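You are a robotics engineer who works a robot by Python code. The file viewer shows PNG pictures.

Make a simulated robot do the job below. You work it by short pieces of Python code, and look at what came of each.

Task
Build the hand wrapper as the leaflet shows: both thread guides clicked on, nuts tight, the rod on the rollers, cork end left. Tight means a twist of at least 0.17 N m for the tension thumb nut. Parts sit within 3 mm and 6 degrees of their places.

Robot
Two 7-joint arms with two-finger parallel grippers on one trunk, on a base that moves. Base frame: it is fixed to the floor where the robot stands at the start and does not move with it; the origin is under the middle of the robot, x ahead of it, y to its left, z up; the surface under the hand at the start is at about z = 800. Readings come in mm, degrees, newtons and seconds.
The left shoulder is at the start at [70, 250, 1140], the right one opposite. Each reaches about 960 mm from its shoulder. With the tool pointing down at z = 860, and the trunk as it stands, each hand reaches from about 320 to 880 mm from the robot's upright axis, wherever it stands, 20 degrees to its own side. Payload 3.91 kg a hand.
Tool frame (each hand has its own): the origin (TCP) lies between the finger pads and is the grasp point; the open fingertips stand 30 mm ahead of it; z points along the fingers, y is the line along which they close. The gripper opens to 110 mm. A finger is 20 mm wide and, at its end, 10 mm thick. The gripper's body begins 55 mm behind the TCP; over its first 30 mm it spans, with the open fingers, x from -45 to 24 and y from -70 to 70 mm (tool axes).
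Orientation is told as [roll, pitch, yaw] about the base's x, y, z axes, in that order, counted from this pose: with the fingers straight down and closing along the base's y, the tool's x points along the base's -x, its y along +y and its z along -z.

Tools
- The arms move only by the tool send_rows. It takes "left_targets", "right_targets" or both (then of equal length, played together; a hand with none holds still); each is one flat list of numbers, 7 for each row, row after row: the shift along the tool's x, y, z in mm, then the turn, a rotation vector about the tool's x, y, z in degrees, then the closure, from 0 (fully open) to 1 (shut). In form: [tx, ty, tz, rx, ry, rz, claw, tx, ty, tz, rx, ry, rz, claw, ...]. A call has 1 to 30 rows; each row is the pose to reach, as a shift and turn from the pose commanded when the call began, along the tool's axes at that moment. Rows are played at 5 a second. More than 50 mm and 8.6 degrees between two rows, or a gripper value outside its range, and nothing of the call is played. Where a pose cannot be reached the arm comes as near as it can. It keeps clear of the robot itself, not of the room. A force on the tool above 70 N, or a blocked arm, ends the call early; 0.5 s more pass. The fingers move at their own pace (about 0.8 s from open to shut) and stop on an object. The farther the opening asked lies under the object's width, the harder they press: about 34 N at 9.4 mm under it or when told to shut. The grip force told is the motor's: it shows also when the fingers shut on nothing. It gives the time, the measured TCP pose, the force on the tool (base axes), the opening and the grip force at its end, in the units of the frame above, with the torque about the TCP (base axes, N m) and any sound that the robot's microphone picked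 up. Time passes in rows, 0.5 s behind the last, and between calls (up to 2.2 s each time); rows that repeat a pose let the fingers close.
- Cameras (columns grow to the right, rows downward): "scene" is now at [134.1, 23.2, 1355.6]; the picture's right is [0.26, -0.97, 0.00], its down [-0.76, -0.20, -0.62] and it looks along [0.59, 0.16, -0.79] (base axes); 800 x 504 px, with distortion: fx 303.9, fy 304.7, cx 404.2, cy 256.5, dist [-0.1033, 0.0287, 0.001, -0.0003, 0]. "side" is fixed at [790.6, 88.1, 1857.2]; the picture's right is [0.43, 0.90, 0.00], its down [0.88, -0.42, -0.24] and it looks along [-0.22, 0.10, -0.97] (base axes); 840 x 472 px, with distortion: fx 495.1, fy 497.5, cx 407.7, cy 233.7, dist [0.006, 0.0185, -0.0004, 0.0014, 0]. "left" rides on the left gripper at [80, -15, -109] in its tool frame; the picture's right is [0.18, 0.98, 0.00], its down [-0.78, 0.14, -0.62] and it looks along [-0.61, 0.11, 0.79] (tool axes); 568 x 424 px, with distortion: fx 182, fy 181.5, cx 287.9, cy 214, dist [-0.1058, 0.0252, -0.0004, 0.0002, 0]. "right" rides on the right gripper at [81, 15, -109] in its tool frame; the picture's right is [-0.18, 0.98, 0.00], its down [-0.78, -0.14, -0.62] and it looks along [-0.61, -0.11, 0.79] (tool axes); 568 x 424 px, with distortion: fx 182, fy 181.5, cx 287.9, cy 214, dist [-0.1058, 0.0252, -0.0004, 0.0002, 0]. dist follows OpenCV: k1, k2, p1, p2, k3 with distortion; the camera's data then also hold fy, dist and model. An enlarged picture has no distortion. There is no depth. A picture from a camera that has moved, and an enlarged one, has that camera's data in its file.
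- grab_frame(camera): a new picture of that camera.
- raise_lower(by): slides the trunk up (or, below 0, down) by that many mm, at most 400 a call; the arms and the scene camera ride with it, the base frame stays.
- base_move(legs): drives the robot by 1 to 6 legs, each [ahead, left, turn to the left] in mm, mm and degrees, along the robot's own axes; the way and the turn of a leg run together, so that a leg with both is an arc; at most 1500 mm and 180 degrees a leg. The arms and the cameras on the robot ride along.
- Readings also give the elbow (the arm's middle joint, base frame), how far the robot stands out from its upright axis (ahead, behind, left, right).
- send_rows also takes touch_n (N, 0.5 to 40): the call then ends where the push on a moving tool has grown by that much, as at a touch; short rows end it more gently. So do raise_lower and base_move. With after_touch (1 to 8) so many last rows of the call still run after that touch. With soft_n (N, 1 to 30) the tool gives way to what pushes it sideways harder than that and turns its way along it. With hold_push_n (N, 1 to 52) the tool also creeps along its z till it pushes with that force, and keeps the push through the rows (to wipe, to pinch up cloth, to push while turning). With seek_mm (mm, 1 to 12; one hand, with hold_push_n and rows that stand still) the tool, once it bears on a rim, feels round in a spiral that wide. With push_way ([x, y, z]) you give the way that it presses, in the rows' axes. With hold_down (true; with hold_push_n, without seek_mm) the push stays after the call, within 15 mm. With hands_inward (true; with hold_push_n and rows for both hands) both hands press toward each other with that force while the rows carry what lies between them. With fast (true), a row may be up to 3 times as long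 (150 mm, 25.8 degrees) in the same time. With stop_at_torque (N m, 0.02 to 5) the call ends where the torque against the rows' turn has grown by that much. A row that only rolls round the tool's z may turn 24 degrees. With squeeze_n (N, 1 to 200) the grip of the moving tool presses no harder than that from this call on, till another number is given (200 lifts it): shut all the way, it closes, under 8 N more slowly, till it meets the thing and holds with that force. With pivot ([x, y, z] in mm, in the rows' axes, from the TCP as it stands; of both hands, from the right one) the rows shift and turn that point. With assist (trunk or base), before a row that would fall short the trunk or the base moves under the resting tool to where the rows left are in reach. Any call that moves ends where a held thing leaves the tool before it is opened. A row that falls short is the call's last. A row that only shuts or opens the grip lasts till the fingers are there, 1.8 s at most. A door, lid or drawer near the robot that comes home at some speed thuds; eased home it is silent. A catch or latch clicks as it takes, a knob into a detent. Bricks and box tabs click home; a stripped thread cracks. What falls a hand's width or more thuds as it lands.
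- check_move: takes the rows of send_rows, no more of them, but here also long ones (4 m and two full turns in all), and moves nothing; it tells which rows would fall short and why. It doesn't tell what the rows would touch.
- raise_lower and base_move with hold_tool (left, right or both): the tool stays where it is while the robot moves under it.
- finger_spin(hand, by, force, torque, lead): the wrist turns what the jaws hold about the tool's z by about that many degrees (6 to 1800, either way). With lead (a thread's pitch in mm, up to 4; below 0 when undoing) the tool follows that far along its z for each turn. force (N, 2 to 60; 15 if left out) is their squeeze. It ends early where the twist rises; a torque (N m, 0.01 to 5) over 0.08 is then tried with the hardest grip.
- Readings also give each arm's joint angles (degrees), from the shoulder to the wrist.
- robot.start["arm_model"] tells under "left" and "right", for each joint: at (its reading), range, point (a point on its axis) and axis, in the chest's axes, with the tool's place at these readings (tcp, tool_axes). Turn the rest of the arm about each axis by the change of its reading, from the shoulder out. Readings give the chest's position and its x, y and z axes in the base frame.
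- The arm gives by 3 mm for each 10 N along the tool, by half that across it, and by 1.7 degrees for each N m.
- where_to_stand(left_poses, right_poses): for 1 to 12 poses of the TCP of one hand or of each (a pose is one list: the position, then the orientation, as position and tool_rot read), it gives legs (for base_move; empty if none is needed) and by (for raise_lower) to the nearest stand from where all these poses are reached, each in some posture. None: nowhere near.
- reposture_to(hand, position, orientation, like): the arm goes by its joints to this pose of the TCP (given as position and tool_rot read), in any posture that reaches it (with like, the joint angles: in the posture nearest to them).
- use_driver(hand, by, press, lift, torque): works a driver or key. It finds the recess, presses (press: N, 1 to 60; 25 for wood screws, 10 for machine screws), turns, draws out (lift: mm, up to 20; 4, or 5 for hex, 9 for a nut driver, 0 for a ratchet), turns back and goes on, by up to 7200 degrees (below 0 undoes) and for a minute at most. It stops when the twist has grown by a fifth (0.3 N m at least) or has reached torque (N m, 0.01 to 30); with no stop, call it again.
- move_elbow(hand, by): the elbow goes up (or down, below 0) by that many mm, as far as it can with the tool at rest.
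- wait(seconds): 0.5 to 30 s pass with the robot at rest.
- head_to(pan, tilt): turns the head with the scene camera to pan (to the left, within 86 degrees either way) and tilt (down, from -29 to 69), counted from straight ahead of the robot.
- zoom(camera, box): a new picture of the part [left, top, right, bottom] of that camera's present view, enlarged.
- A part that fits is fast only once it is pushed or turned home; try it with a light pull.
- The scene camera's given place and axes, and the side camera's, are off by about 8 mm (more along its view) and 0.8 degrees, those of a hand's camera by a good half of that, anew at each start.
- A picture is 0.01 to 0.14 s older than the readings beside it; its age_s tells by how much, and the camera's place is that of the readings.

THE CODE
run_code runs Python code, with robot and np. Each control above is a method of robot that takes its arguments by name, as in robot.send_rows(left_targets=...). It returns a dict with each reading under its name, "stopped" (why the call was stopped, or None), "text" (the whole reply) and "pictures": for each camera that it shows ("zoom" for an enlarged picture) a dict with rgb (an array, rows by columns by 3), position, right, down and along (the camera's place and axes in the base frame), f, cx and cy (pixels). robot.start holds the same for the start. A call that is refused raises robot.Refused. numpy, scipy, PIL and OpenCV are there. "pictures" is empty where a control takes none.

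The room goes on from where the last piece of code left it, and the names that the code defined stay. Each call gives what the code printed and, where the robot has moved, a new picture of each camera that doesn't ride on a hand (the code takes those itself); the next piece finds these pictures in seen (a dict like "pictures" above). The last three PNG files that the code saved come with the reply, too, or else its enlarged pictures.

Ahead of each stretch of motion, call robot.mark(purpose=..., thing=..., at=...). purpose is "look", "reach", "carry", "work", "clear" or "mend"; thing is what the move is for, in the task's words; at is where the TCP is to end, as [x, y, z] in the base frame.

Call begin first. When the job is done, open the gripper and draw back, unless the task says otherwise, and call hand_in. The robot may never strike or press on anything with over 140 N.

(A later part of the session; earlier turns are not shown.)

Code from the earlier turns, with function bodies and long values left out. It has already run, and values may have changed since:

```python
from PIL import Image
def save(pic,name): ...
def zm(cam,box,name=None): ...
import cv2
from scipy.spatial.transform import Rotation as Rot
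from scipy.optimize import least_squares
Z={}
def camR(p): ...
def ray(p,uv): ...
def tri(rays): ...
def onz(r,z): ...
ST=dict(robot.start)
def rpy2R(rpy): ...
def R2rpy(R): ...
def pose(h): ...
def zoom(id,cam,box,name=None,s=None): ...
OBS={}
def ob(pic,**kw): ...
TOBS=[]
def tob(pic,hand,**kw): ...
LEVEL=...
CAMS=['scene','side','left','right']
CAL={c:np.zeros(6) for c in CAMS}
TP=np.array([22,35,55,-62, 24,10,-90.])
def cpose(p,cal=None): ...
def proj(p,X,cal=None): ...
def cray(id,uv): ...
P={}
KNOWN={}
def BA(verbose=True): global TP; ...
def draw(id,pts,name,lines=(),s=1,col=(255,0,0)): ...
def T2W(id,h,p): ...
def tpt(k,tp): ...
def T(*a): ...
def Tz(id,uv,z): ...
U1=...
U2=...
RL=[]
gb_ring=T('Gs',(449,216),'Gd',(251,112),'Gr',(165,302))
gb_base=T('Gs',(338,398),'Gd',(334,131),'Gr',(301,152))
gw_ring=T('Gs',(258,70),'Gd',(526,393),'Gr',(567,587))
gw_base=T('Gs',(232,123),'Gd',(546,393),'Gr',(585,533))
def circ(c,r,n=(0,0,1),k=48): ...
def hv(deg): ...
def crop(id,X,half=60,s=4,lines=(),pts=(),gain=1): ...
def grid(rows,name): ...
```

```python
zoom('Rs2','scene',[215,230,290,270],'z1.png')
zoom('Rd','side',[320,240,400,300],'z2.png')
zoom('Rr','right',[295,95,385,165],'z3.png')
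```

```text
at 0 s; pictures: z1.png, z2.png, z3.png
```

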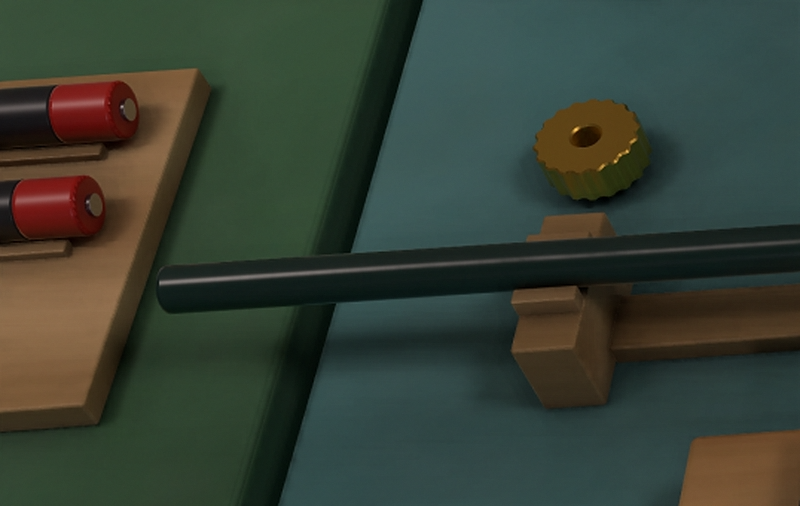

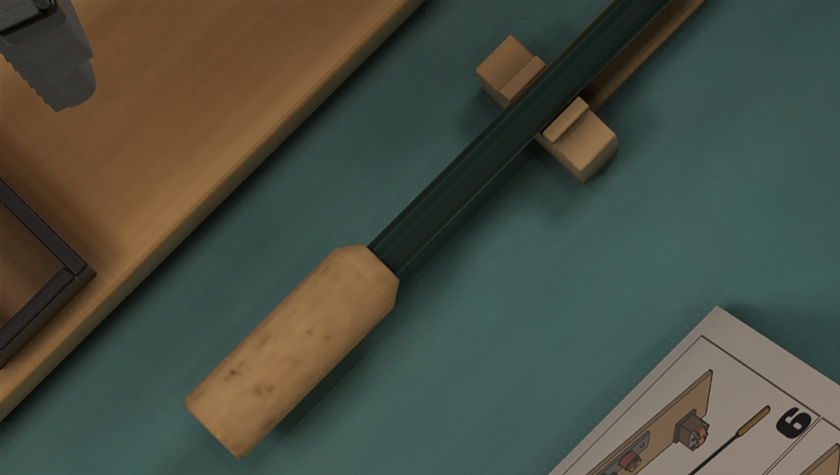

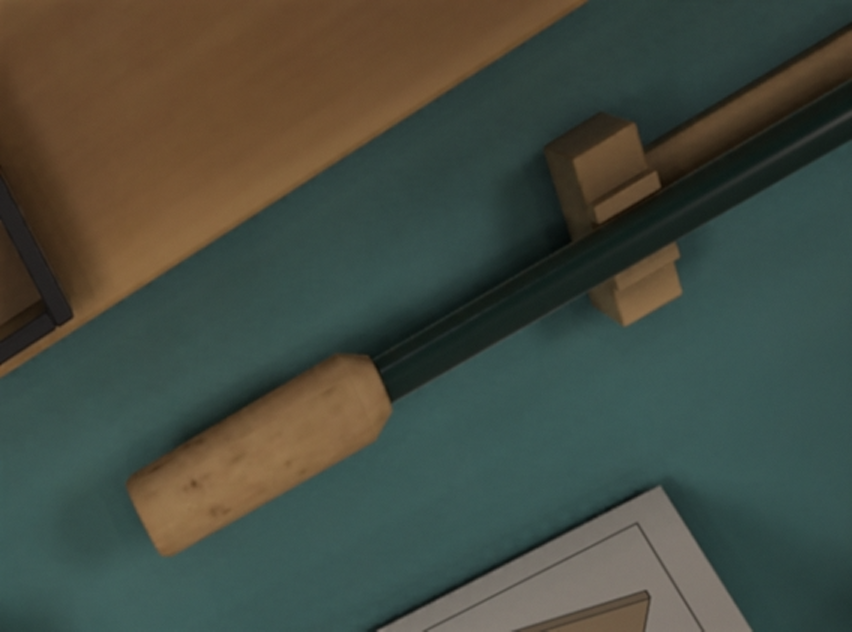

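```python
rc=T('Rs',(686,206),'Rd',(213,430),'Rr',(146,519)); rj=T('Rs',(404,225),'Rd',(383,264),'Rr',(381,380)); rt=T('Rs2',(168,290),'I',(627,93),'L1',(634,62))
print(rc,rj,rt,sep='\n'); d=rt[0]-rc[0]; print(np.linalg.norm(d),np.degrees(np.arctan2(d[1],d[0])),np.linalg.norm(rj[0]-rc[0]))
H=cv2.getPerspectiveTransform(np.float32([(91,162),(699.5,130.5),(662,350),(66.5,382.5)]),np.float32([(-240,85),(240,85),(240,-85),(-240,-85)]))
for n,uv in dict(cork=(21,218),junc=(101,213),tip=(703,182),rolL=(149,211),rolR=(628,186),pinL=(258,317),pinR=(488,305),s1=(301,327),s2=(371,324),s3=(441,320),g1=(342,292),g2=(411,288),sockL1=(130,167),sockL2=(167,255),sockR1=(658,141),sockR2=(598,232)).items():
    print(n,cv2.perspectiveTransform(np.float32([[uv]]),H).ravel())
M=np.array([[2,0,620],[0,-2,200],[0,0,1]])@H
Image.fromarray(cv2.warpPerspective(np.asarray(Z['Lt']['rgb']),M,(1200,400),flags=cv2.INTER_CUBIC)).save('z1.png')
print(robot.start['text'])
import inspect
print([m for m in dir(robot) if not m.startswith('_')])
```

```text
(array([622.1 ,  -3.31, 825.19]), [0.7, 0.4, 0.3])
(array([600.42,  55.01, 824.06]), [0.3, 0.3, 0.6])
(array([430.79, 502.03, 825.07]), [0.5, 0.3, 0.2])
540.3376753065456 110.73565479441132 62.22783302413688
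cork [-290.43   45.1 ]
junc [-227.6    45.71]
tip [249.92  45.28]
rolL [-189.76   45.32]
rolR [190.04  45.23]
pinL [-92.22 -41.49]
pinR [ 92.21 -41.79]
s1 [-56.5  -51.19]
s2 [ -0.28 -51.8 ]
s3 [ 55.93 -51.63]
g1 [-27.28 -25.41]
g2 [ 27.88 -25.18]
sockL1 [-208.82   79.67]
sockL2 [-171.3    10.67]
sockR1 [208.14  78.61]
sockR2 [171.92  10.79]
clock: 0.0
left_position: [508.9, 484.3, 1124.6]
left_tool_rot: [-0.1, 0.0, 0.2]
left_ft_force: [0.1, 0.9, 0.3]
left_wrist_torque: [-0.02, 0.0, -0.01]
left_grip_width: 110.3
left_grip_force: 0.1
left_joint angles: [94.4, 73.1, -68.1, 100.5, 96.4, -115.3, 29.3]
left_elbow: [204.7, 626.7, 1157.2]
right_position: [575.8, -42.9, 1084.3]
right_tool_rot: [-0.1, 0.1, 0.0]
right_ft_force: [0.3, 0.3, 1.1]
right_wrist_torque: [-0.02, 0.01, 0.01]
right_grip_width: 110.1
right_grip_force: 0.0
right_joint angles: [88.5, 19.7, -67.4, 93.2, -90.4, 112.1, -106.9]
right_elbow: [454.2, -366.1, 1136.1]
trunk travel left (down, up): [-575.0, 365.0]
robot x, y, heading: [-3.0, -1.0, -0.2]
stands out: [626.0, 290.0, 703.0, 444.0]
chest position: [6.5, 1.4, 1139.1]
chest axes: [[1.0, 0.0, -0.0038], [0.0, 1.0, -0.0015], [0.0038, 0.0015, 1.0]]
head pan, tilt: [15.0, 51.8]
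['Refused', 'start']
at 0 s; pictures: z1.png
```

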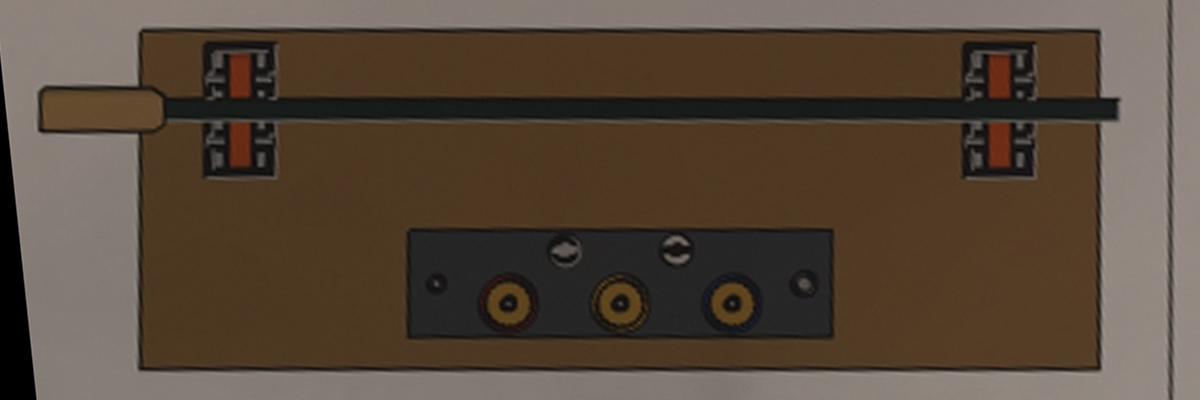

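```python
def intool(id,h,uv,ax,val):
    o,d=cray(id,uv); t,R=Z[id]['tool'][h]; o=(o-t)@R; d=d@R; return o+d*(val-o[ax])/d[ax]
print('finger outer profile (x=+9)')
for uv in [(652,427),(604,330),(596,291),(588,287),(560,225),(520,140),(478,50),(466,45)]: print(uv,intool('Sf','left',uv,0,9))
print('Sgl carrier', [intool('Sgl','left',uv,0,11) for uv in [(514,272),(545,277),(523,240)]])
print('rail', [intool('Sgl','left',uv,0,23.4) for uv in [(468,246),(432,177),(200,212),(154,144)]])
print('Sg', [intool('Sg','right',uv,0,x) for uv,x in [((192,207),23.4),((560,255),23.4),((138,218),11),((586,287),11),((121,335),9),((120,404),9),((497,388),9),((515,386),9),((473,464),9),((573,290),9)]])
def tri_tool(a,h):
    rs=[]
    for id,hh,uv in a:
        o,d=cray(id,uv); t,R=Z[id]['tool'][hh]; rs.append(((o-t)@R,d@R))
    return tri(rs)
print('cablebox bottom far corners', intool('Dgl','left',(486,311),0,-45), intool('Dgl','left',(563,274),0,-45))
print('cam box low', intool('Sg','right',(390,168),0,80),intool('Sg','right',(318,140),0,80))
# slot depth from U2s on the front plate's outer face
def onplane(id,uv,p,n):
    o,d=cray(id,uv); return o+d*((p-o)@n)/(d@n)
c2=np.array([645.42,247.4,891.]); e=hv(-46.5); n=hv(43.5)
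for uv in [(307,181),(318,189),(319,199),(345,191),(345,180),(348,167),(425,143),(438,152),(440,160),(464,152),(465,132),(470,125)]:
    q=onplane('U2s',uv,c2-12.8*n,n)-c2; print(uv,round(q@e,1),round(q[2],1))
zoom('Lf0','scene',[395,80,595,235],'z1.png'); zoom('Lf1','side',[235,265,475,472],'z2.png')
```

```text
finger outer profile (x=+9)
(652, 427) [  9.   -64.98  29.48]
(604, 330) [  9.   -64.95   9.8 ]
(596, 291) [  9.   -67.62   1.87]
(588, 287) [  9.   -66.19   1.3 ]
(560, 225) [  9.   -66.77 -10.37]
(520, 140) [  9.   -67.17 -25.6 ]
(478, 50) [  9.   -67.64 -40.88]
(466, 45) [  9.   -65.54 -41.46]
Sgl carrier [array([ 11.  , -56.  , -42.65]), array([ 11.  , -68.3 , -42.42]), array([ 11.  , -66.7 , -53.87])]
rail [array([ 23.4 , -56.18, -55.41]), array([ 23.4 , -56.35, -75.56]), array([ 23.4 ,  53.2 , -54.46]), array([ 23.4 ,  53.41, -74.75])]
Sg [array([ 23.4 ,  54.85, -55.61]), array([ 23.4 , -56.91, -56.94]), array([ 11.  ,  71.45, -43.06]), array([ 11.  , -71.91, -41.68]), array([ 9.  , 69.6 ,  1.82]), array([ 9.  , 65.  , 30.34]), array([  9.  , -60.4 ,  -0.67]), array([  9.  , -65.66,  -2.47]), array([  9.  , -64.06,  30.82]), array([  9.  , -69.2 , -39.03])]
cablebox bottom far corners [-45.   -14.02 -61.84] [-45.    14.17 -64.32]
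cam box low [  80.      7.45 -101.85] [  80.     27.2  -106.46]
(307, 181) -21.1 -0.3
(318, 189) -18.7 -3.7
(319, 199) -18.7 -6.7
(345, 191) -12.1 -7.0
(345, 180) -11.7 -3.7
(348, 167) -10.6 -0.2
(425, 143) 9.3 -0.7
(438, 152) 12.3 -4.6
(440, 160) 12.7 -7.2
(464, 152) 19.0 -7.2
(465, 132) 19.7 -1.3
(470, 125) 21.1 0.2
at 0 s; pictures: z1.png, z2.png
```

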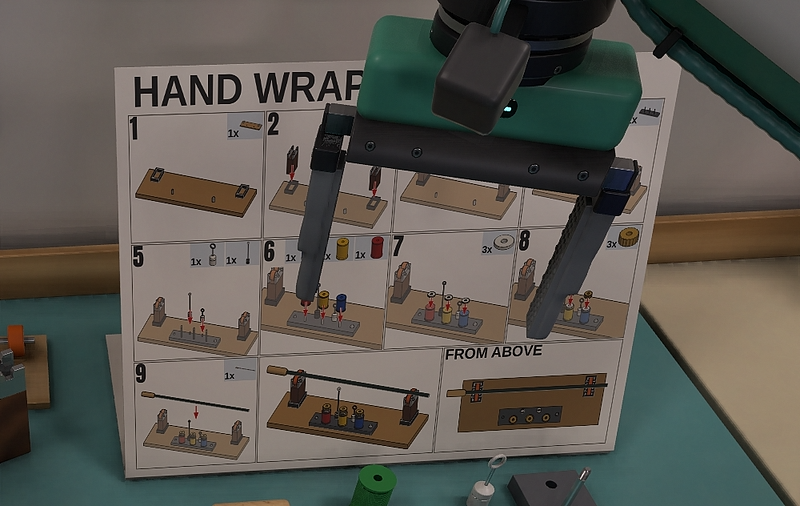

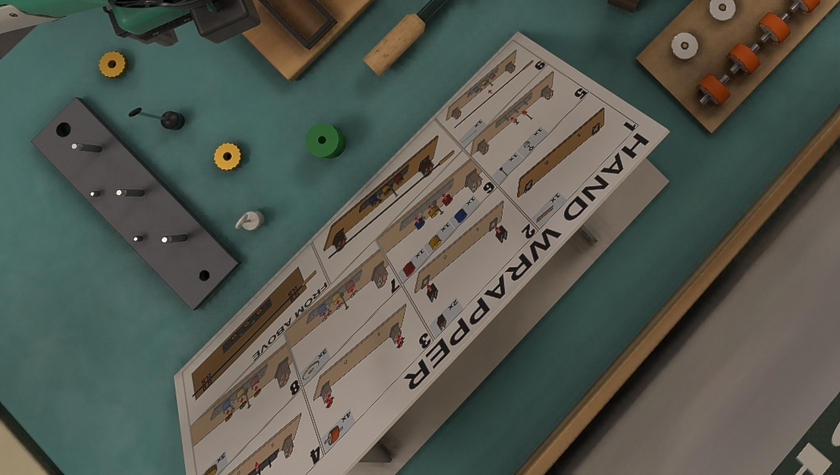

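```python
LFbl=T('Lf0',(124,477),'Lf1',(518,31));LFtl=T('Lf0',(114,67),'Lf1',(669,131));LFbr=T('Lf0',(614,450),'Lf1',(174,376))
print(LFbl,LFtl,LFbr)
from scipy.interpolate import CubicSpline, PchipInterpolator
def Ryaw(yaw,tilt=0,roll=0):
    # tilt about the tool's y, roll about the tool's x
    return rpy2R([0,0,yaw])@Rot.from_euler('YX',[tilt,roll],degrees=True).as_matrix()
def cl(w): return float(np.clip(1-w/110.,0,1))
def relrow(base,p,R,c):
    t,Rb=base
    return list((np.array(p,float)-t)@Rb)+list(np.degrees(Rot.from_matrix(Rb.T@R).as_rotvec()))+[c]
def chk(h,poses):
    rows=[]
    for p,R in poses: rows+=relrow(pose(h),p,R,0)
    r=robot.check_move(**{h+'_targets':[float(x) for x in rows]}); print(r['text']); return r
BY=20.82; Av=hv(BY); Rv=hv(BY-90); BC=np.array([435.5,118.8,0])
def B(x,y,z): return BC+x*Rv+y*Av+[0,0,z]
r=chk('left',[((599.5,458.4,960),Ryaw(-24.6)),((599.5,458.4,885),Ryaw(-24.6)),((599.5,458.4,960),Ryaw(-24.6)),(B(-190,45,960),Ryaw(BY)),(B(-190,45,905),Ryaw(BY)),(B(-190,45,960),Ryaw(BY)),
 ((645,247,960),Ryaw(-46.5)),((645,247,885),Ryaw(-46.5)),((645,247,960),Ryaw(-46.5)),(B(190,45,960),Ryaw(BY)),(B(190,45,905),Ryaw(BY)),(B(190,45,960),Ryaw(BY)),
 ((771,268,900),Ryaw(BY)),((771,268,853),Ryaw(BY)),((731,381,853),Ryaw(BY)),((686,528,860),Ryaw(BY)),(B(-56,-52,950),Ryaw(BY)),(B(56,-52,890),Ryaw(BY))])
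print(r.keys())
r=chk('right',[((640,-240,950),Ryaw(21.9)),((640,-240,833),Ryaw(21.9)),((640,-240,950),Ryaw(21.9)),(B(0,-42,950),Ryaw(110.8)),(B(0,-42,853),Ryaw(110.8)),(B(0,-42,950),Ryaw(110.8)),((699,-153,900),Ryaw(31)),((699,-153,838),Ryaw(31))])
```

```text
(array([645.08, 131.87, 803.47]), [0.6, 0.6]) (array([ 787.34,  183.52, 1063.27]), [0.2, 0.2]) (array([ 790.55, -264.24,  803.39]), [0.3, 0.3])
left hand would fall short: row 10, 11, 12, 13 (row 10: the arm would meet the other arm; short by 121.0 mm and 26.0 degrees; another posture of the arm reaches the last pose; with assist the robot looks for a place from which the rows are in reach)
dict_keys(['stopped', 'text', 'left hand would fall short', 'pictures'])
right hand would fall short: row 4, 5, 6, 7 (row 4: joint 7 at its end (1 is at the shoulder); short by 136.0 mm and 29.0 degrees; another posture of the arm reaches the last pose; with assist the robot looks for a place from which the rows are in reach)
at 0 s; pictures: scene, side
```

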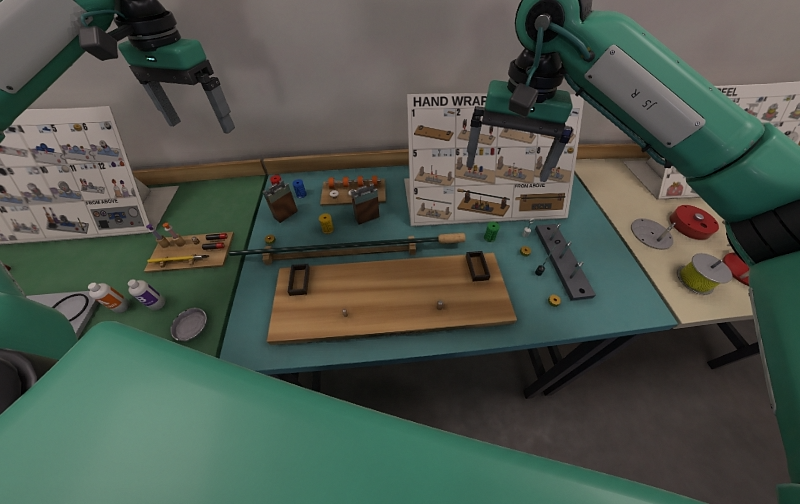

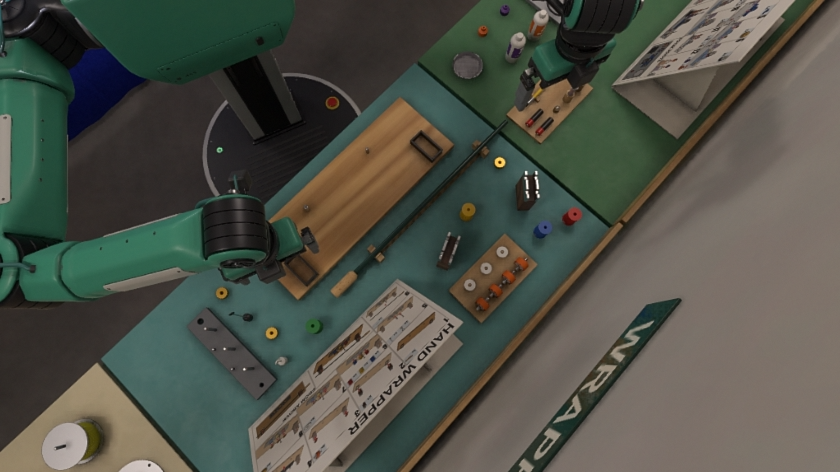

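```python
CMD={h:pose(h) for h in('left','right')}
GW={'left':110.,'right':110.}
LOG=[]
def upd(r,show=None):
    for k,v in r.items():
        if k not in('pictures','text'): ST[k]=v
    LOG.append(r['text'])
    if show=='all': print(r['text'])
    elif show:
        for h in([show] if isinstance(show,str) else show):
            print(h,'p',ST[h+'_position'],'rot',ST[h+'_tool_rot'],'F',ST[h+'_ft_force'],'T',ST[h+'_wrist_torque'],'w',ST[h+'_grip_width'],'gf',ST[h+'_grip_force'],'j',ST[h+'_joint angles'])
        ex={k:v for k,v in r.items() if k not in robot.start and k!='pictures'}
        print('  t',ST['clock'],'stopped',r.get('stopped'),ex)
    return r
def state(h,yawref=None):
    p,R=pose(h); return p,R
def path(h,wps,vmax=44.,wmax=8.,acc=(.25,.6,.9),dec=(.15,.45,.8),start=None):
    """wps: dicts p, R (or None: interpolated by distance), w (or None), r (blend radius). Returns list of (p,R,w)."""
    p0,Rs=start or pose(h)
    Ps=[p0]+[np.array(w['p'],float) for w in wps]; rad=[0]+[w.get('r',0) for w in wps]
    # dense path with rounded corners; key index as a parameter
    D=[(Ps[0],0.)]
    for i in range(1,len(Ps)):
        if i<len(Ps)-1 and rad[i]>0:
            a,b,c=Ps[i-1],Ps[i],Ps[i+1]; la,lc=np.linalg.norm(b-a),np.linalg.norm(c-b)
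            ra=min(rad[i],la*(.5 if rad[i-1]>0 else 1)); rc=min(rad[i],lc*(.5 if (i+1<len(Ps)-1 and rad[i+1]>0) else 1))
            s=b+(a-b)*ra/la; e=b+(c-b)*rc/lc; q0,k0=D[-1]
            for t in np.linspace(0,1,40)[1:]: D.append((q0+(s-q0)*t,None))
            for j,t in enumerate(np.linspace(0,1,41)[1:]): D.append(((1-t)**2*s+2*t*(1-t)*b+t*t*e,float(i) if j==19 else None))
        else:
            q0,k0=D[-1]
            for j,t in enumerate(np.linspace(0,1,41)[1:]): D.append((q0+(Ps[i]-q0)*t,float(i) if j==39 else None))
    X=np.array([d[0] for d in D]); S=np.r_[0,np.cumsum(np.linalg.norm(np.diff(X,axis=0),axis=1)+1e-4)]
    ks={int(d[1]):S[j] for j,d in enumerate(D) if d[1] is not None}
    rk=[(0,Rs)]+[(ks[i+1],w['R']) for i,w in enumerate(wps) if w.get('R') is not None]
    if rk[-1][0]<S[-1]: rk.append((S[-1],rk[-1][1]))
    from scipy.spatial.transform import Slerp
    RR=Slerp([a for a,b in rk],Rot.from_matrix([b for a,b in rk]))(np.clip(S,0,rk[-1][0]))
    wk=[(0,GW[h])]+[(ks[i+1],w['w']) for i,w in enumerate(wps) if w.get('w') is not None]
    W=np.interp(S,[a for a,b in wk],[b for a,b in wk])
    dth=np.degrees((RR[:-1].inv()*RR[1:]).magnitude())
    vk=np.full(len(S)-1,float(vmax))
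    for i,w in enumerate(wps):
        if 'v' in w: vk[(S[1:]>ks.get(i,0))&(S[1:]<=ks[i+1])]=w['v']
    U=np.r_[0,np.cumsum(np.maximum(np.diff(S)/vk,dth/wmax))]
    n=1
    while True:
        st=np.ones(n)
        for j,a in enumerate(acc):
            if j<n: st[j]=min(st[j],a)
        for j,a in enumerate(dec):
            if j<n: st[-1-j]=min(st[-1-j],a)
        if st.sum()>=U[-1]: break
        n+=1
    u=np.cumsum(st)/st.sum()*U[-1]; s=np.clip(np.interp(u,U,S),0,S[-1])
    Ro=Slerp(S,RR)(s).as_matrix()
    return [(np.array([np.interp(a,S,X[:,k]) for k in range(3)]),Ro[j],float(np.interp(a,S,W))) for j,a in enumerate(s)]
def mkrows(h,seq,base=None):
    base=base or pose(h); rows=[]
    for p,R,w in seq: rows+=relrow(base,p,R,cl(w))
    return [float(x) for x in rows]
def send(seqs,show=True,check=False,**kw):
    n=max(len(s) for s in seqs.values()); a={}
    for h,s in seqs.items():
        s=list(s)+[s[-1]]*(n-len(s)); a[h+'_targets']=mkrows(h,s)
    if check:
        r=robot.check_move(**a); print(n,'rows:',r['text']); return r
    r=robot.send_rows(**a,**kw)
    for h,s in seqs.items(): GW[h]=s[-1][2]
    return upd(r,list(seqs) if show else None)
def mark(purpose,thing,at): robot.mark(purpose=purpose,thing=thing,at=[round(float(x),1) for x in at])
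U1c=np.array([599.5,458.4,891.]); U1y=-24.6; U2c=np.array([645.4,247.4,891.]); U2y=-46.5
PLc=(P['pbig']+P['psmall'])/2; d=P['psmall']-P['pbig']; PLy=np.degrees(np.arctan2(d[1],d[0])); print(PLc,PLy)
sl=path('left',[dict(p=[U1c[0],U1c[1],1010],R=Ryaw(U1y),w=46,r=70),dict(p=[U1c[0],U1c[1],936])])
sr=path('right',[dict(p=[610,-150,1050],R=Ryaw(-80),r=80),dict(p=[PLc[0],PLc[1],990],R=Ryaw(PLy-180),w=74)])
print(len(sl),len(sr))
send({'left':sl,'right':sr},check=True)
```

```text
[ 638.78 -241.83  812.14] 21.910682205239848
8 23
23 rows: every row is in reach
at 0 s; pictures: scene, side
```

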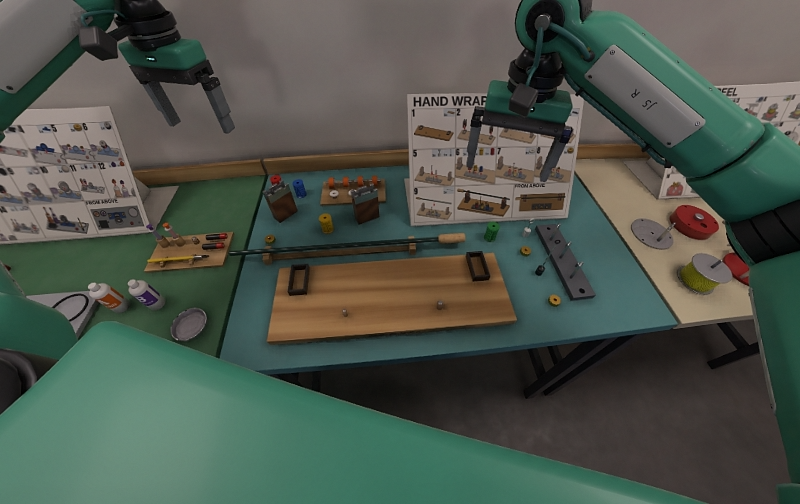

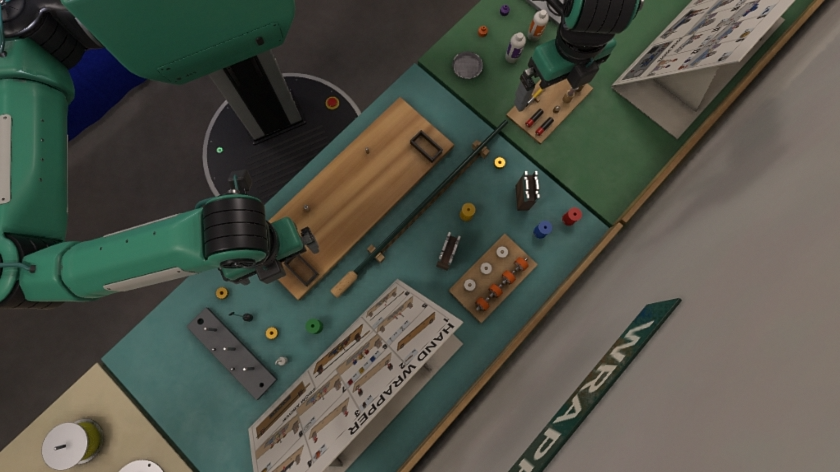

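```python
sl=path('left',[dict(p=[U1c[0],U1c[1],1010],R=Ryaw(U1y),w=46,r=70),dict(p=[U1c[0],U1c[1],936])],vmax=25)
mark('reach','first upright',sl[-1][0])
r=send({'left':sl,'right':sr}); print(r['text']); print(r['pictures'].keys())
def boxw(c,yaw,lx,ly,z0,z1):
    e=hv(yaw);n=hv(yaw+90);c=np.array([c[0],c[1],0.])
    q=[c+sx*lx/2*e+sy*ly/2*n for sx,sy in((1,1),(1,-1),(-1,-1),(-1,1),(1,1))]
    return [[a+[0,0,z] for a in q] for z in(z0,z1)]+[[a+[0,0,z0],a+[0,0,z1]] for a in q[:4]]
zoom('h1','left',[208,130,368,250]); draw('h1',[P['blue'],P['red']],'z1.png',boxw(U1c,U1y,58,25.6,799.6,891))
zoom('h1r','right',[170,60,400,260]); draw('h1r',[P[k] for k in('pbig','psmall','s_big','s_mid','s_small','nut2','nut3','gp_big','gp_small')],'z2.png')
```

```text
left p [597.3, 457.3, 939.6] rot [-0.2, 0.1, -24.5] F [-0.3, -0.6, -0.4] T [0.0, -0.05, 0.02] w 46.3 gf 0.2 j [79.7, 65.0, -76.9, 92.1, 85.8, -93.8, 2.0]
right p [638.4, -242.5, 992.6] rot [0.0, -0.1, -157.9] F [-0.2, 0.4, 0.2] T [-0.01, 0.01, 0.0] w 74.9 gf 0.0 j [92.5, 42.8, -86.6, 91.4, -88.2, 94.9, 26.6]
  t 5.8 stopped None {"left joints allow a turn about the tool's z of": [170.0, -170.0], "right joints allow a turn about the tool's z of": [140.0, -190.0]}
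clock: 5.8
left_position: [597.3, 457.3, 939.6]
left_tool_rot: [-0.2, 0.1, -24.5]
left_ft_force: [-0.3, -0.6, -0.4]
left_wrist_torque: [0.0, -0.05, 0.02]
left_grip_width: 46.3
left_grip_force: 0.2
left_joint angles: [79.7, 65.0, -76.9, 92.1, 85.8, -93.8, 2.0]
left_elbow: [255.5, 605.9, 1108.5]
right_position: [638.4, -242.5, 992.6]
right_tool_rot: [0.0, -0.1, -157.9]
right_ft_force: [-0.2, 0.4, 0.2]
right_wrist_torque: [-0.01, 0.01, 0.0]
right_grip_width: 74.9
right_grip_force: 0.0
right_joint angles: [92.5, 42.8, -86.6, 91.4, -88.2, 94.9, 26.6]
right_elbow: [377.1, -507.8, 1151.0]
left joints allow a turn about the tool's z of: [170.0, -170.0]
right joints allow a turn about the tool's z of: [140.0, -190.0]
trunk travel left (down, up): [-575.0, 365.0]
robot x, y, heading: [-3.0, -1.0, -0.2]
stands out: [744.0, 290.0, 679.0, 581.0]
chest position: [3.6, 0.6, 1136.3]
chest axes: [[1.0, 0.0, -0.0039], [0.0, 1.0, -0.0006], [0.0039, 0.0006, 1.0]]
head pan, tilt: [15.0, 51.8]
dict_keys([])
at 6 s; pictures: scene, side, z1.png, z2.png
```

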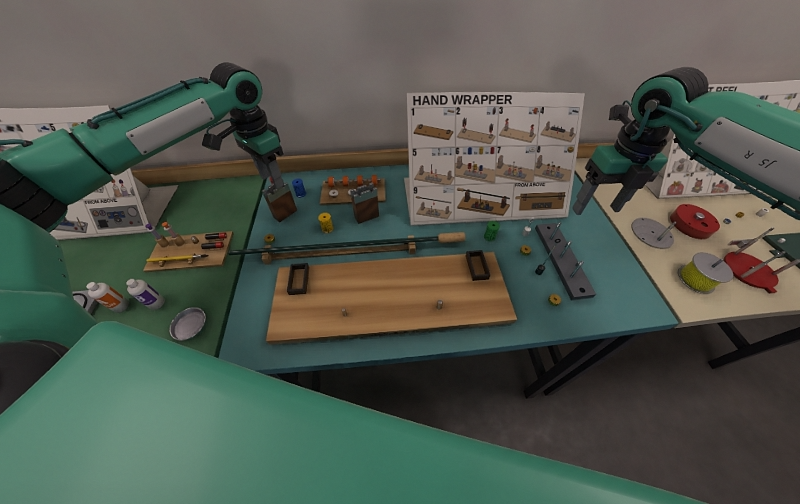

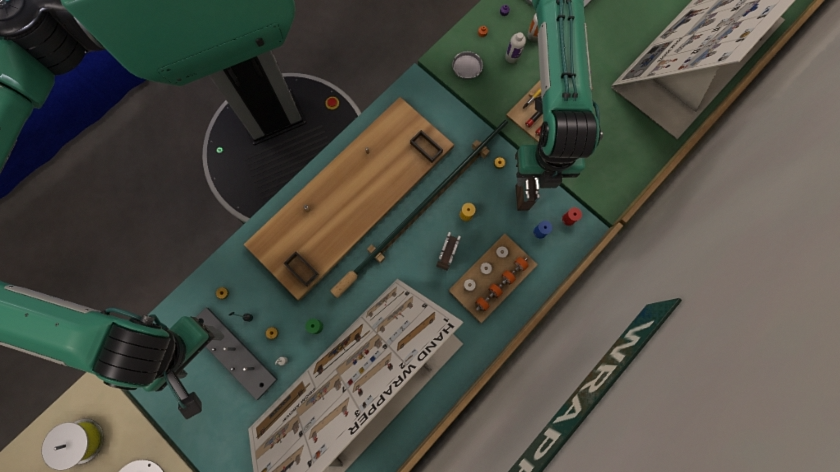

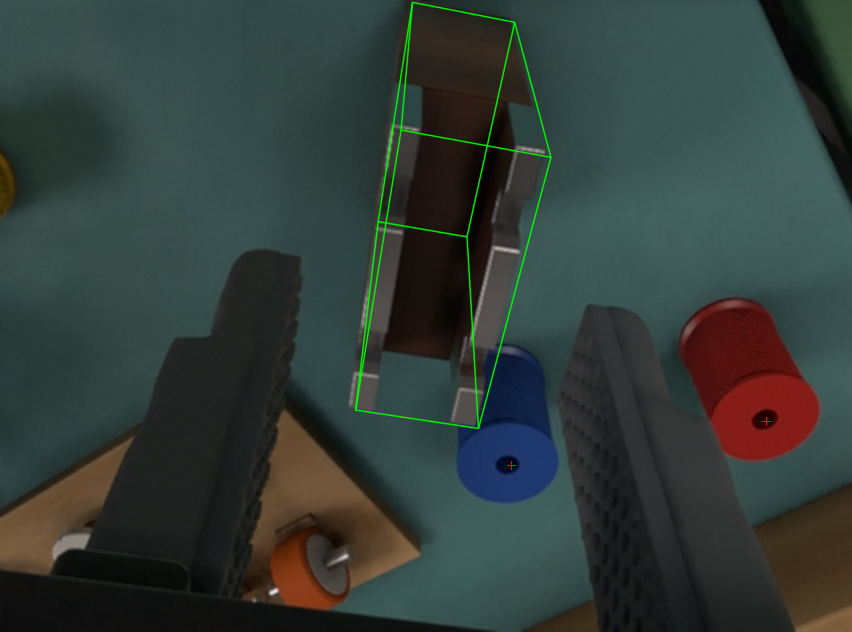

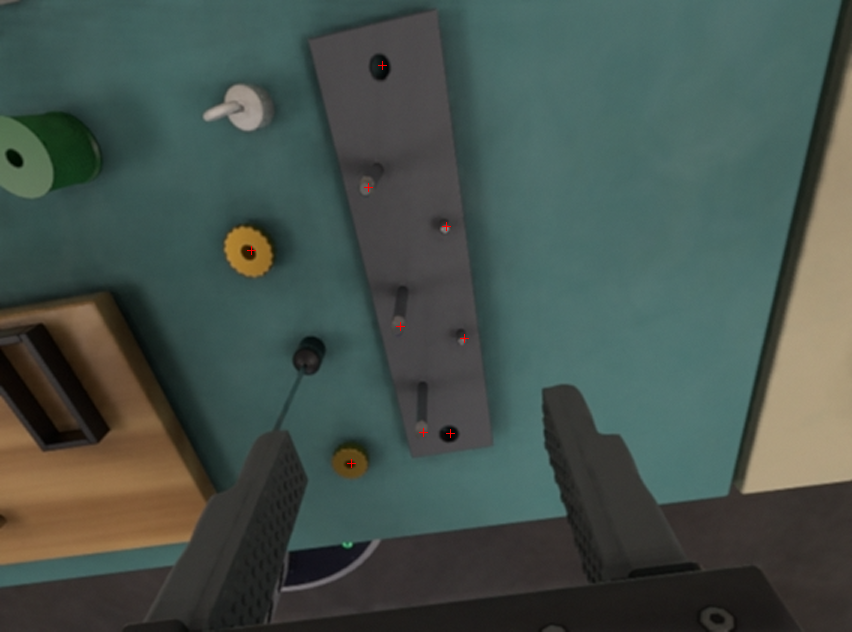

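```python
zoom('Lf2','scene',[450,100,590,150],'z1.png')
ob('h1',blue=(507,464),red=(765,419),u1fl=(391,126),u1bl=(545,149),u1fr=(349,407),u1br=(475,424))
ob('U1s',u1fl=(263,209),u1fr=(461,92),u1bl=(201,166),u1br=(398,51),red=(328,38),blue=(553,86))
ob('U1d',u1fl=(372,58),u1fr=(391,313),u1bl=(490,57),u1br=(510,311))
LEVEL.append(['u1fl','u1fr','u1bl','u1br'])
zoom('h1r2','right',[220,65,320,205],'z2.png')
zoom('h1l2','left',[0,20,280,230],'z3.png')
```

```text
at 6 s; pictures: z1.png, z2.png, z3.png
```

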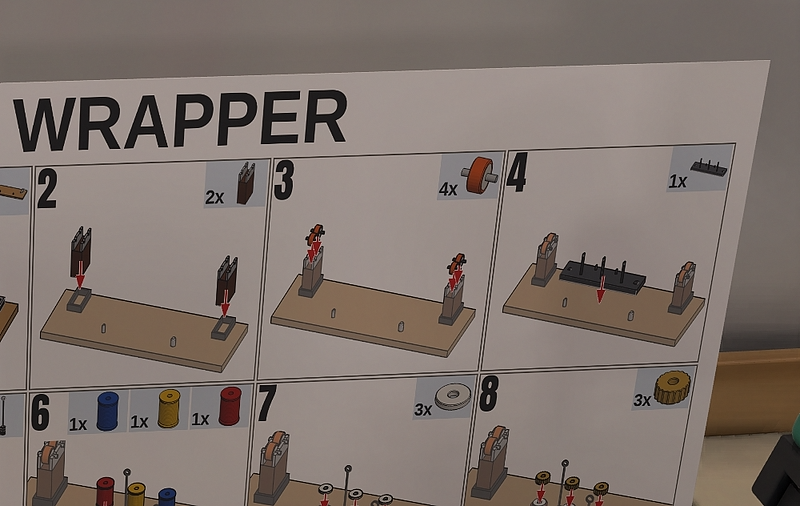

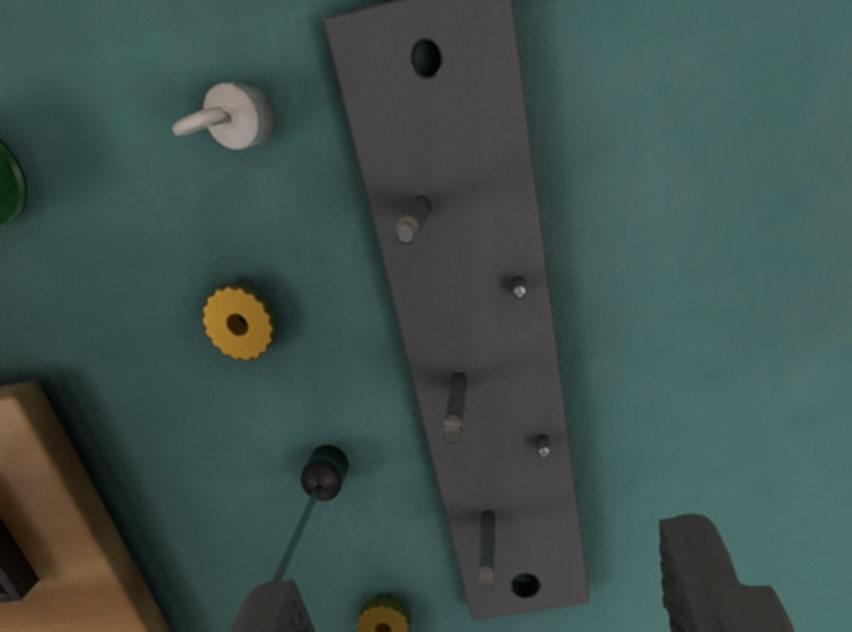

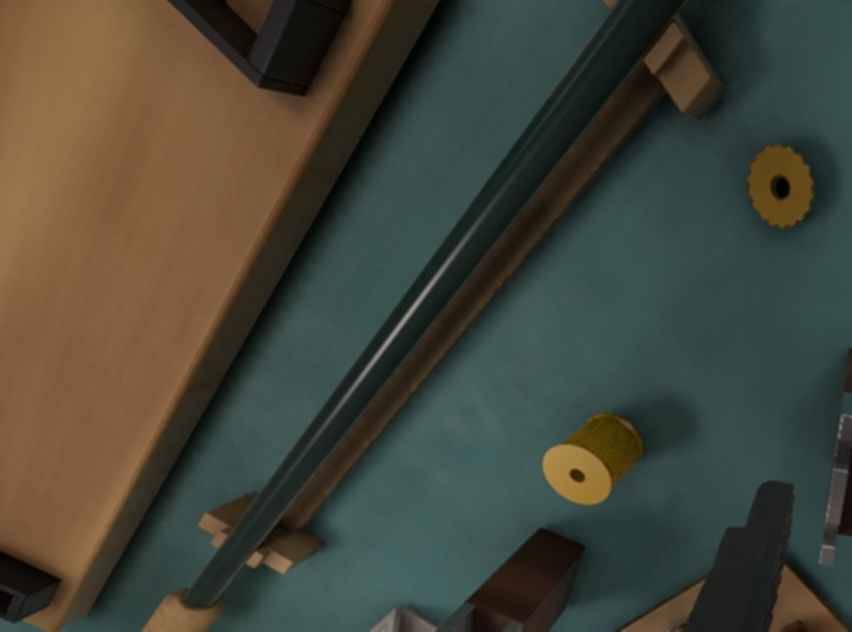

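```python
ob('h1r2',psmall=(426,58),pbig=(525,585),s_small=(405,233),s_mid=(451,430),s_big=(485,578),gp_small=(519,291),gp_big=(544,452),nut2=(237,324),gw=(226,116),gb=(318,490))
ob('h1r',green=(14,158),nut3=(350,464))
ob('Gs',gw=(232,123),gb=(338,398),s_small=(466,89),s_mid=(547,219),s_big=(637,366),gp_big=(607,371),psmall=(383,123),nut2=(216,275))
ob('Gd',gw=(546,393),gb=(334,131),s_small=(326,440),s_mid=(208,319),s_big=(93,200),gp_big=(140,322),gp_small=(251,439),nut2=(488,225),pbig=(65,156),green=(733,183))
ob('Gr',gw=(585,533),gb=(301,152),s_mid=(140,460),gp_big=(45,341),gp_small=(216,504),psmall=(438,618),nut2=(521,310))
ob('h1l2',nut1=(780,187),yellow=(577,475),kL_fr=(259,86))
def stn(i): return (Z[i]['cam'],tuple(np.round(Z[i]['position'],0)))
STC={}
def cpose(p,cal=None,st=None):
    c=(CAL if cal is None else cal)[p['cam']]
    if st is None: st=STC.get((p['cam'],tuple(np.round(p['position'],0))),np.zeros(6))
    c=c+st
    R=camR(p); u,_,vt=np.linalg.svd(R); R=u@vt
    return np.array(p['position'],float)+R@c[:3], R@Rot.from_rotvec(np.radians(c[3:])).as_matrix()
def BA(verbose=True):
    global TP
    names=[k for k,v in OBS.items() if len({stn(i) for i in v})>=2 or any(k in g for g in LEVEL) or k in KNOWN]
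    for k in names:
        if k not in P:
            rs=[cray(i,uv) for i,uv in OBS[k].items()]
            P[k]=tri(rs)[0] if len({stn(i) for i in OBS[k]})>=2 else onz(rs[0],830)
    pics=sorted({i for k in names for i in OBS[k]}|{t[0] for t in TOBS})
    sts=sorted({stn(i) for i in pics}); n0=31+3*len(names)
    x0=np.concatenate([np.concatenate([CAL[c] for c in CAMS]),TP]+[P[k] for k in names]+[STC.get(s,np.zeros(6)) for s in sts])
    idx={k:31+3*i for i,k in enumerate(names)}; pi={i:j for j,i in enumerate(pics)}
    PR=[];Po=np.array([Z[i]['position'] for i in pics],float)
    for i in pics: u,_,vt=np.linalg.svd(camR(Z[i]));PR.append(u@vt)
    PR=np.array(PR); pc=np.array([CAMS.index(Z[i]['cam']) for i in pics]); ps=np.array([sts.index(stn(i)) for i in pics])
    Pf=np.array([Z[i]['f'] for i in pics]);Pc=np.array([[Z[i]['cx'],Z[i]['cy']] for i in pics])
    L=[(k,i,uv) for k in names for i,uv in OBS[k].items()]+[(k,i,uv) for i,h,k,uv in TOBS]
    oi=np.array([pi[l[1]] for l in L]); ouv=np.array([l[2] for l in L],float); nw=len(L)-len(TOBS)
    ox=np.array([idx[l[0]] for l in L[:nw]])[:,None]+np.arange(3)
    own=np.array([False]*nw+[Z[i]['cam']==h for i,h,k,uv in TOBS])
    sS=np.array([[.01]*3+[.002]*3 if s[0]=='side' else [.25]*3+[.06]*3 for s in sts])
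    cS=np.array([[5]*3+[.46]*3]*2+[[2.8]*3+[.27]*3]*2)
    def res(x,lab=None):
        cal=x[:24].reshape(4,6); sc=x[n0:].reshape(-1,6); tp=x[24:31]
        c=cal[pc][oi]+sc[ps][oi]*(~own)[:,None]
        o=Po[oi]+np.einsum('nij,nj->ni',PR[oi],c[:,:3]); R=PR[oi]@Rot.from_rotvec(np.radians(c[:,3:])).as_matrix()
        X=np.vstack([x[ox]]+[Z[i]['tool'][h][0]+Z[i]['tool'][h][1]@np.array(tpt(k,tp)) for i,h,k,uv in TOBS])
        q=np.einsum('ni,nij->nj',X-o,R); e=q[:,:2]/q[:,2:]*Pf[oi,None]+Pc[oi]-ouv
        sg=np.hypot(1.0,Pf[oi]*np.hypot(.0003,np.where(np.arange(len(L))<nw,.15,.25)/q[:,2]))
        if lab is not None: lab+= [(l[0],l[1],a.round(1),np.linalg.norm(a)/b) for l,a,b in zip(L,e,sg)]
        out=[(cal/cS).ravel(),(sc/sS).ravel(),(e/sg[:,None]).ravel()]
        for k in KNOWN:
            if k in idx: out.append((x[idx[k]:idx[k]+3]-KNOWN[k][0])/KNOWN[k][1])
        for g in LEVEL:
            zs=np.array([x[idx[k]+2] for k in g if k in idx])
            if len(zs)>1: out.append((zs-zs.mean())/.2)
        return np.concatenate(out)
    s=least_squares(res,x0,loss='soft_l1',f_scale=2,x_scale='jac'); x=s.x
    for i,c in enumerate(CAMS): CAL[c]=x[6*i:6*i+6]
    TP=x[24:31]
    for k in names: P[k]=x[idx[k]:idx[k]+3]
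    for j,k in enumerate(sts): STC[k]=x[n0+6*j:n0+6*j+6]
    sd=np.sqrt(np.diag(np.linalg.pinv(s.jac.T@s.jac)))
    lab=[];res(x,lab); print('rms',np.sqrt(np.mean([l[3]**2 for l in lab])/2))
    for l in lab:
        if l[3]>2.5: print('  big',l)
    for i,c in enumerate(CAMS): print(c,CAL[c],sd[6*i:6*i+6])
    print('TP',TP); print('last stations',[(k[0],STC[k]) for k in sts if np.abs(STC[k]/sS[sts.index(k)]).max()>1.5])
    for k in names:
        if verbose is True or (verbose and k in verbose): print(k,P[k],sd[idx[k]:idx[k]+3])
BA()
```

```text
rms 0.5792296512367435
  big ('s_big', 'h1r2', array([0.7, 5.8]), np.float64(5.255746955192455))
scene [ 8.53  4.88 -3.68 -0.1   0.24 -0.53] [0.66 0.69 0.4  0.09 0.08 0.07]
side [-3.3   5.06  3.69 -0.29  0.06 -0.3 ] [1.48 1.39 0.56 0.08 0.08 0.04]
left [-0.24 -4.42  2.68  0.19 -0.29 -0.14] [0.19 0.29 0.3  0.11 0.07 0.06]
right [ 5.54 -4.68  1.44  0.16  0.18  0.04] [0.19 0.27 0.3  0.08 0.07 0.06]
TP [ 23.23  25.09  45.77 -64.21  24.7    6.45 -88.13]
last stations [('left', array([-0.2 , -0.03, -0.27,  0.05, -0.1 , -0.02]))]
red [684.52 528.16 840.67] [0.55 0.39 0.43]
blue [682.97 457.23 840.69] [0.49 0.31 0.42]
yellow [579.79 328.16 840.75] [0.39 0.31 0.42]
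nut1 [505.48 448.2  811.85] [0.42 0.34 0.47]
w1 [689.02 356.67 819.8 ] [0.55 0.43 0.7 ]
green [663.31 -64.9  840.77] [0.35 0.33 0.41]
nut2 [ 637.09 -151.38  811.93] [0.34 0.31 0.45]
nut3 [ 515.77 -216.13  811.83] [0.38 0.39 0.48]
pbig [ 553.06 -275.42  812.82] [0.39 0.41 0.57]
psmall [ 723.79 -206.51  812.74] [0.39 0.37 0.57]
s_small [ 686.42 -210.72  867.83] [0.35 0.34 0.45]
s_mid [ 635.37 -231.82  867.84] [0.35 0.34 0.44]
s_big [ 583.33 -252.87  867.81] [0.39 0.35 0.45]
gp_big [ 618.94 -267.27  824.33] [0.37 0.39 0.53]
gp_small [ 670.72 -246.24  824.29] [0.37 0.39 0.56]
kR_nr [519.51 -70.91 837.9 ] [0.32 0.3  0.42]
kR_fr [581.89 -46.68 837.95] [0.37 0.33 0.42]
kR_fl [569.85 -14.63 837.87] [0.35 0.32 0.42]
b_fr [599.01 -74.62 820.98] [0.48 0.39 0.6 ]
w3 [722.79 262.1  819.78] [0.61 0.56 0.73]
w2 [705.77 309.04 819.79] [0.7  0.66 0.74]
kL_nr [383.56 283.32 837.92] [0.36 0.36 0.42]
kL_nl [371.19 316.32 837.97] [0.37 0.35 0.42]
kL_fr [446.02 307.65 837.97] [0.36 0.33 0.41]
kL_fl [434.25 340.4  837.9 ] [0.39 0.35 0.42]
b_fl [428.17 372.97 820.9 ] [0.42 0.4  0.57]
kR_nl [506.98 -38.03 837.93] [0.35 0.36 0.42]
pinR [428.18  17.6  842.33] [0.34 0.33 0.8 ]
b_nr [ 441.77 -135.22  820.99] [0.4  0.41 0.58]
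pinL [362.53 189.26 842.32] [0.47 0.46 0.95]
b_nl [270.62 311.71 821.01] [0.48 0.54 0.59]
u1fl [566.83 457.78 891.83] [0.34 0.29 0.38]
u1bl [577.05 481.43 891.64] [0.36 0.3  0.39]
u1fr [619.44 434.14 891.81] [0.4  0.28 0.38]
u1br [629.83 457.73 891.74] [0.42 0.3  0.38]
gw [ 698.38 -151.69  822.67] [0.37 0.34 0.61]
gb [ 586.09 -185.11  823.65] [0.38 0.36 0.67]
at 6 s; pictures: none, as the robot has not moved
```

```python
del OBS['s_big']['h1r2']
U1c=np.mean([P[k] for k in('u1fl','u1bl','u1fr','u1br')],0); d=P['u1fr']-P['u1fl']+P['u1br']-P['u1bl']; U1y=np.degrees(np.arctan2(d[1],d[0])); print(U1c,U1y)
g=np.array([U1c[0],U1c[1],887])
s=path('left',[dict(p=g+[0,0,35],R=Ryaw(U1y),r=10),dict(p=g,w=38)],vmax=22)
s+=[(g,Ryaw(U1y),0)]
mark('reach','first upright',g)
send({'left':s})
zoom('h2','left',[208,130,368,250]); draw('h2',[P['blue'],P['red']],'z1.png',boxw(U1c,U1y,58,25.6,800.8,U1c[2]))
```

```text
[598.29 457.77 891.76] -24.192964794984064
left p [600.1, 456.8, 885.6] rot [0.3, -0.2, -24.4] F [0.2, 0.7, 0.5] T [0.03, 0.05, -0.02] w 25.9 gf 33.9 j [74.7, 64.6, -77.9, 91.5, 83.1, -88.1, 1.9]
  t 7.8 stopped None {"left joints allow a turn about the tool's z of": [170.0, -170.0]}
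at 8 s; pictures: scene, side, z1.png
```

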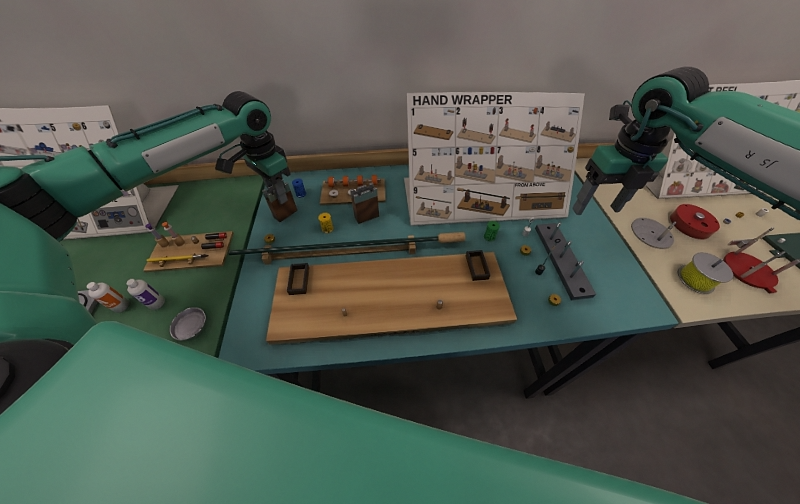

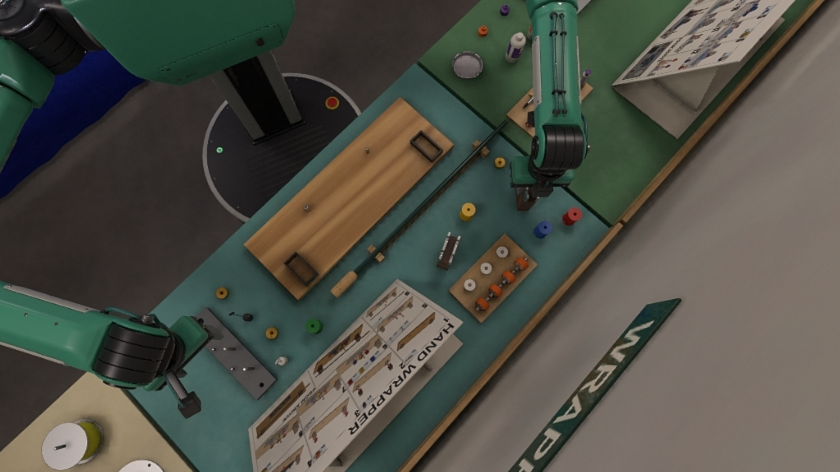

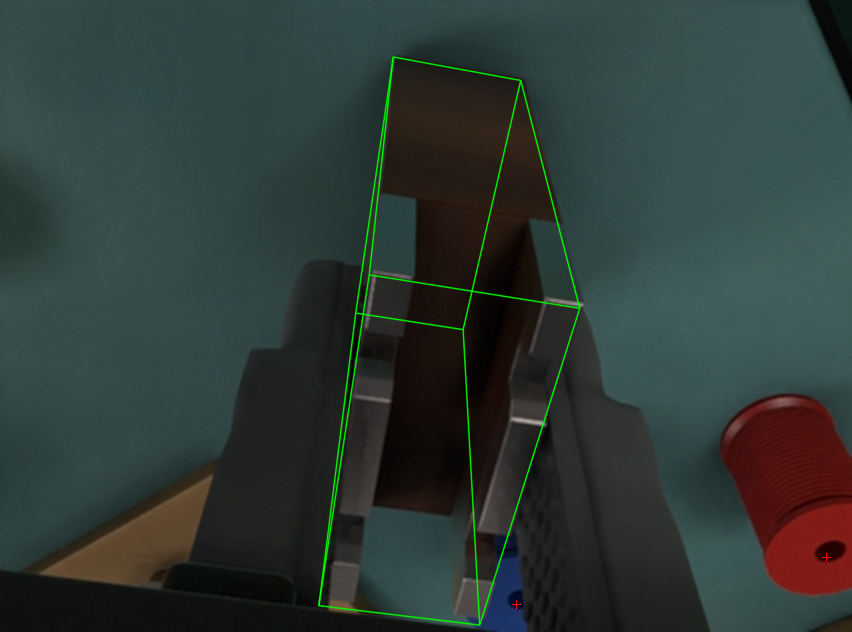

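```python
ob('h2',blue=(516,599),red=(830,551))
def hold(h,c,yaw):
    t,R=pose(h); Ro=Rot.from_euler('z',yaw,degrees=True).as_matrix()
    return R.T@(np.array(c,float)-t), R.T@Ro
def toolfor(H,c,yaw):
    Ro=Rot.from_euler('z',yaw,degrees=True).as_matrix(); R=Ro@H[1].T
    return np.array(c,float)-R@H[0],R
def objpose(h,H):
    t,R=pose(h); return t+R@H[0],R@H[1]
def boxo(c,R,lx,ly,z0,z1):
    q=[(sx*lx/2,sy*ly/2) for sx,sy in((1,1),(1,-1),(-1,-1),(-1,1),(1,1))]
    return [[c+R@np.array([a,b,z]) for a,b in q] for z in(z0,z1)]+[[c+R@np.array([a,b,z0]),c+R@np.array([a,b,z1])] for a,b in q[:4]]
HU=hold('left',[U1c[0],U1c[1],800.8],U1y); print(HU[0])
for uv,z in [((373,270),U1c[2]),((583,303),U1c[2]),((393,60),800.8),((521,82),800.8)]:
    t,R=pose('left'); print((Tz('h2',uv,z)-t)@R)
def sock(s):
    c=np.mean([P[s+k] for k in('_nr','_nl','_fr','_fl')],0); return c
KL,KR=sock('kL'),sock('kR'); d=KL-KR; BY=np.degrees(np.arctan2(d[1],d[0]))-90; print(KL,KR,BY,np.linalg.norm(d))
Av=hv(BY); Rv=hv(BY-90); BC=(KL+KR)/2-45*Av; BC[2]=0
p,R=toolfor(HU,[KL[0],KL[1],844],BY); t0,Rn=pose('left')
s=path('left',[dict(p=t0+[0,0,20],R=Rn),dict(p=t0+[0,0,85],r=60),dict(p=p+[0,0,45],R=R,r=40),dict(p=p)],vmax=36)
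mark('carry','first upright',p)
send({'left':s})
zoom('h3','left',[228,110,348,200]); c,Ro=objpose('left',HU); print(c)
draw('h3',[P['kL'+k] for k in('_nr','_nl','_fr','_fl')],'z1.png',boxo(c,Ro,58,25.6,0,91))
zoom('h3s','scene',[262,245,337,300]); draw('h3s',[P['kL'+k] for k in('_nr','_nl','_fr','_fl')],'z2.png',boxo(c,Ro,58,25.6,0,91))
zoom('h3d','side',[385,115,465,175]); draw('h3d',[P['kL'+k] for k in('_nr','_nl','_fr','_fl')],'z3.png',boxo(c,Ro,58,25.6,0,91))
```

```text
[ 2.35 -0.31 84.79]
[ 31.64 -12.33  -6.33]
[31.79 13.12 -6.2 ]
[ 30.66 -13.06  84.63]
[31.04 12.63 84.76]
[408.75 311.92 837.94] [544.56 -42.56 837.91] 20.961684215713845 379.60540938753167
left p [409.8, 312.5, 929.9] rot [0.3, -0.1, 20.7] F [0.0, 0.2, -1.4] T [0.03, 0.06, 0.02] w 25.9 gf 33.5 j [75.3, 72.0, -76.9, 133.4, 85.9, -92.8, 81.5]
  t 10.7 stopped None {"left joints allow a turn about the tool's z of": [250.0, -90.0]}
[407.69 311.85 845.1 ]
at 11 s; pictures: scene, side, z1.png, z2.png, z3.png
```

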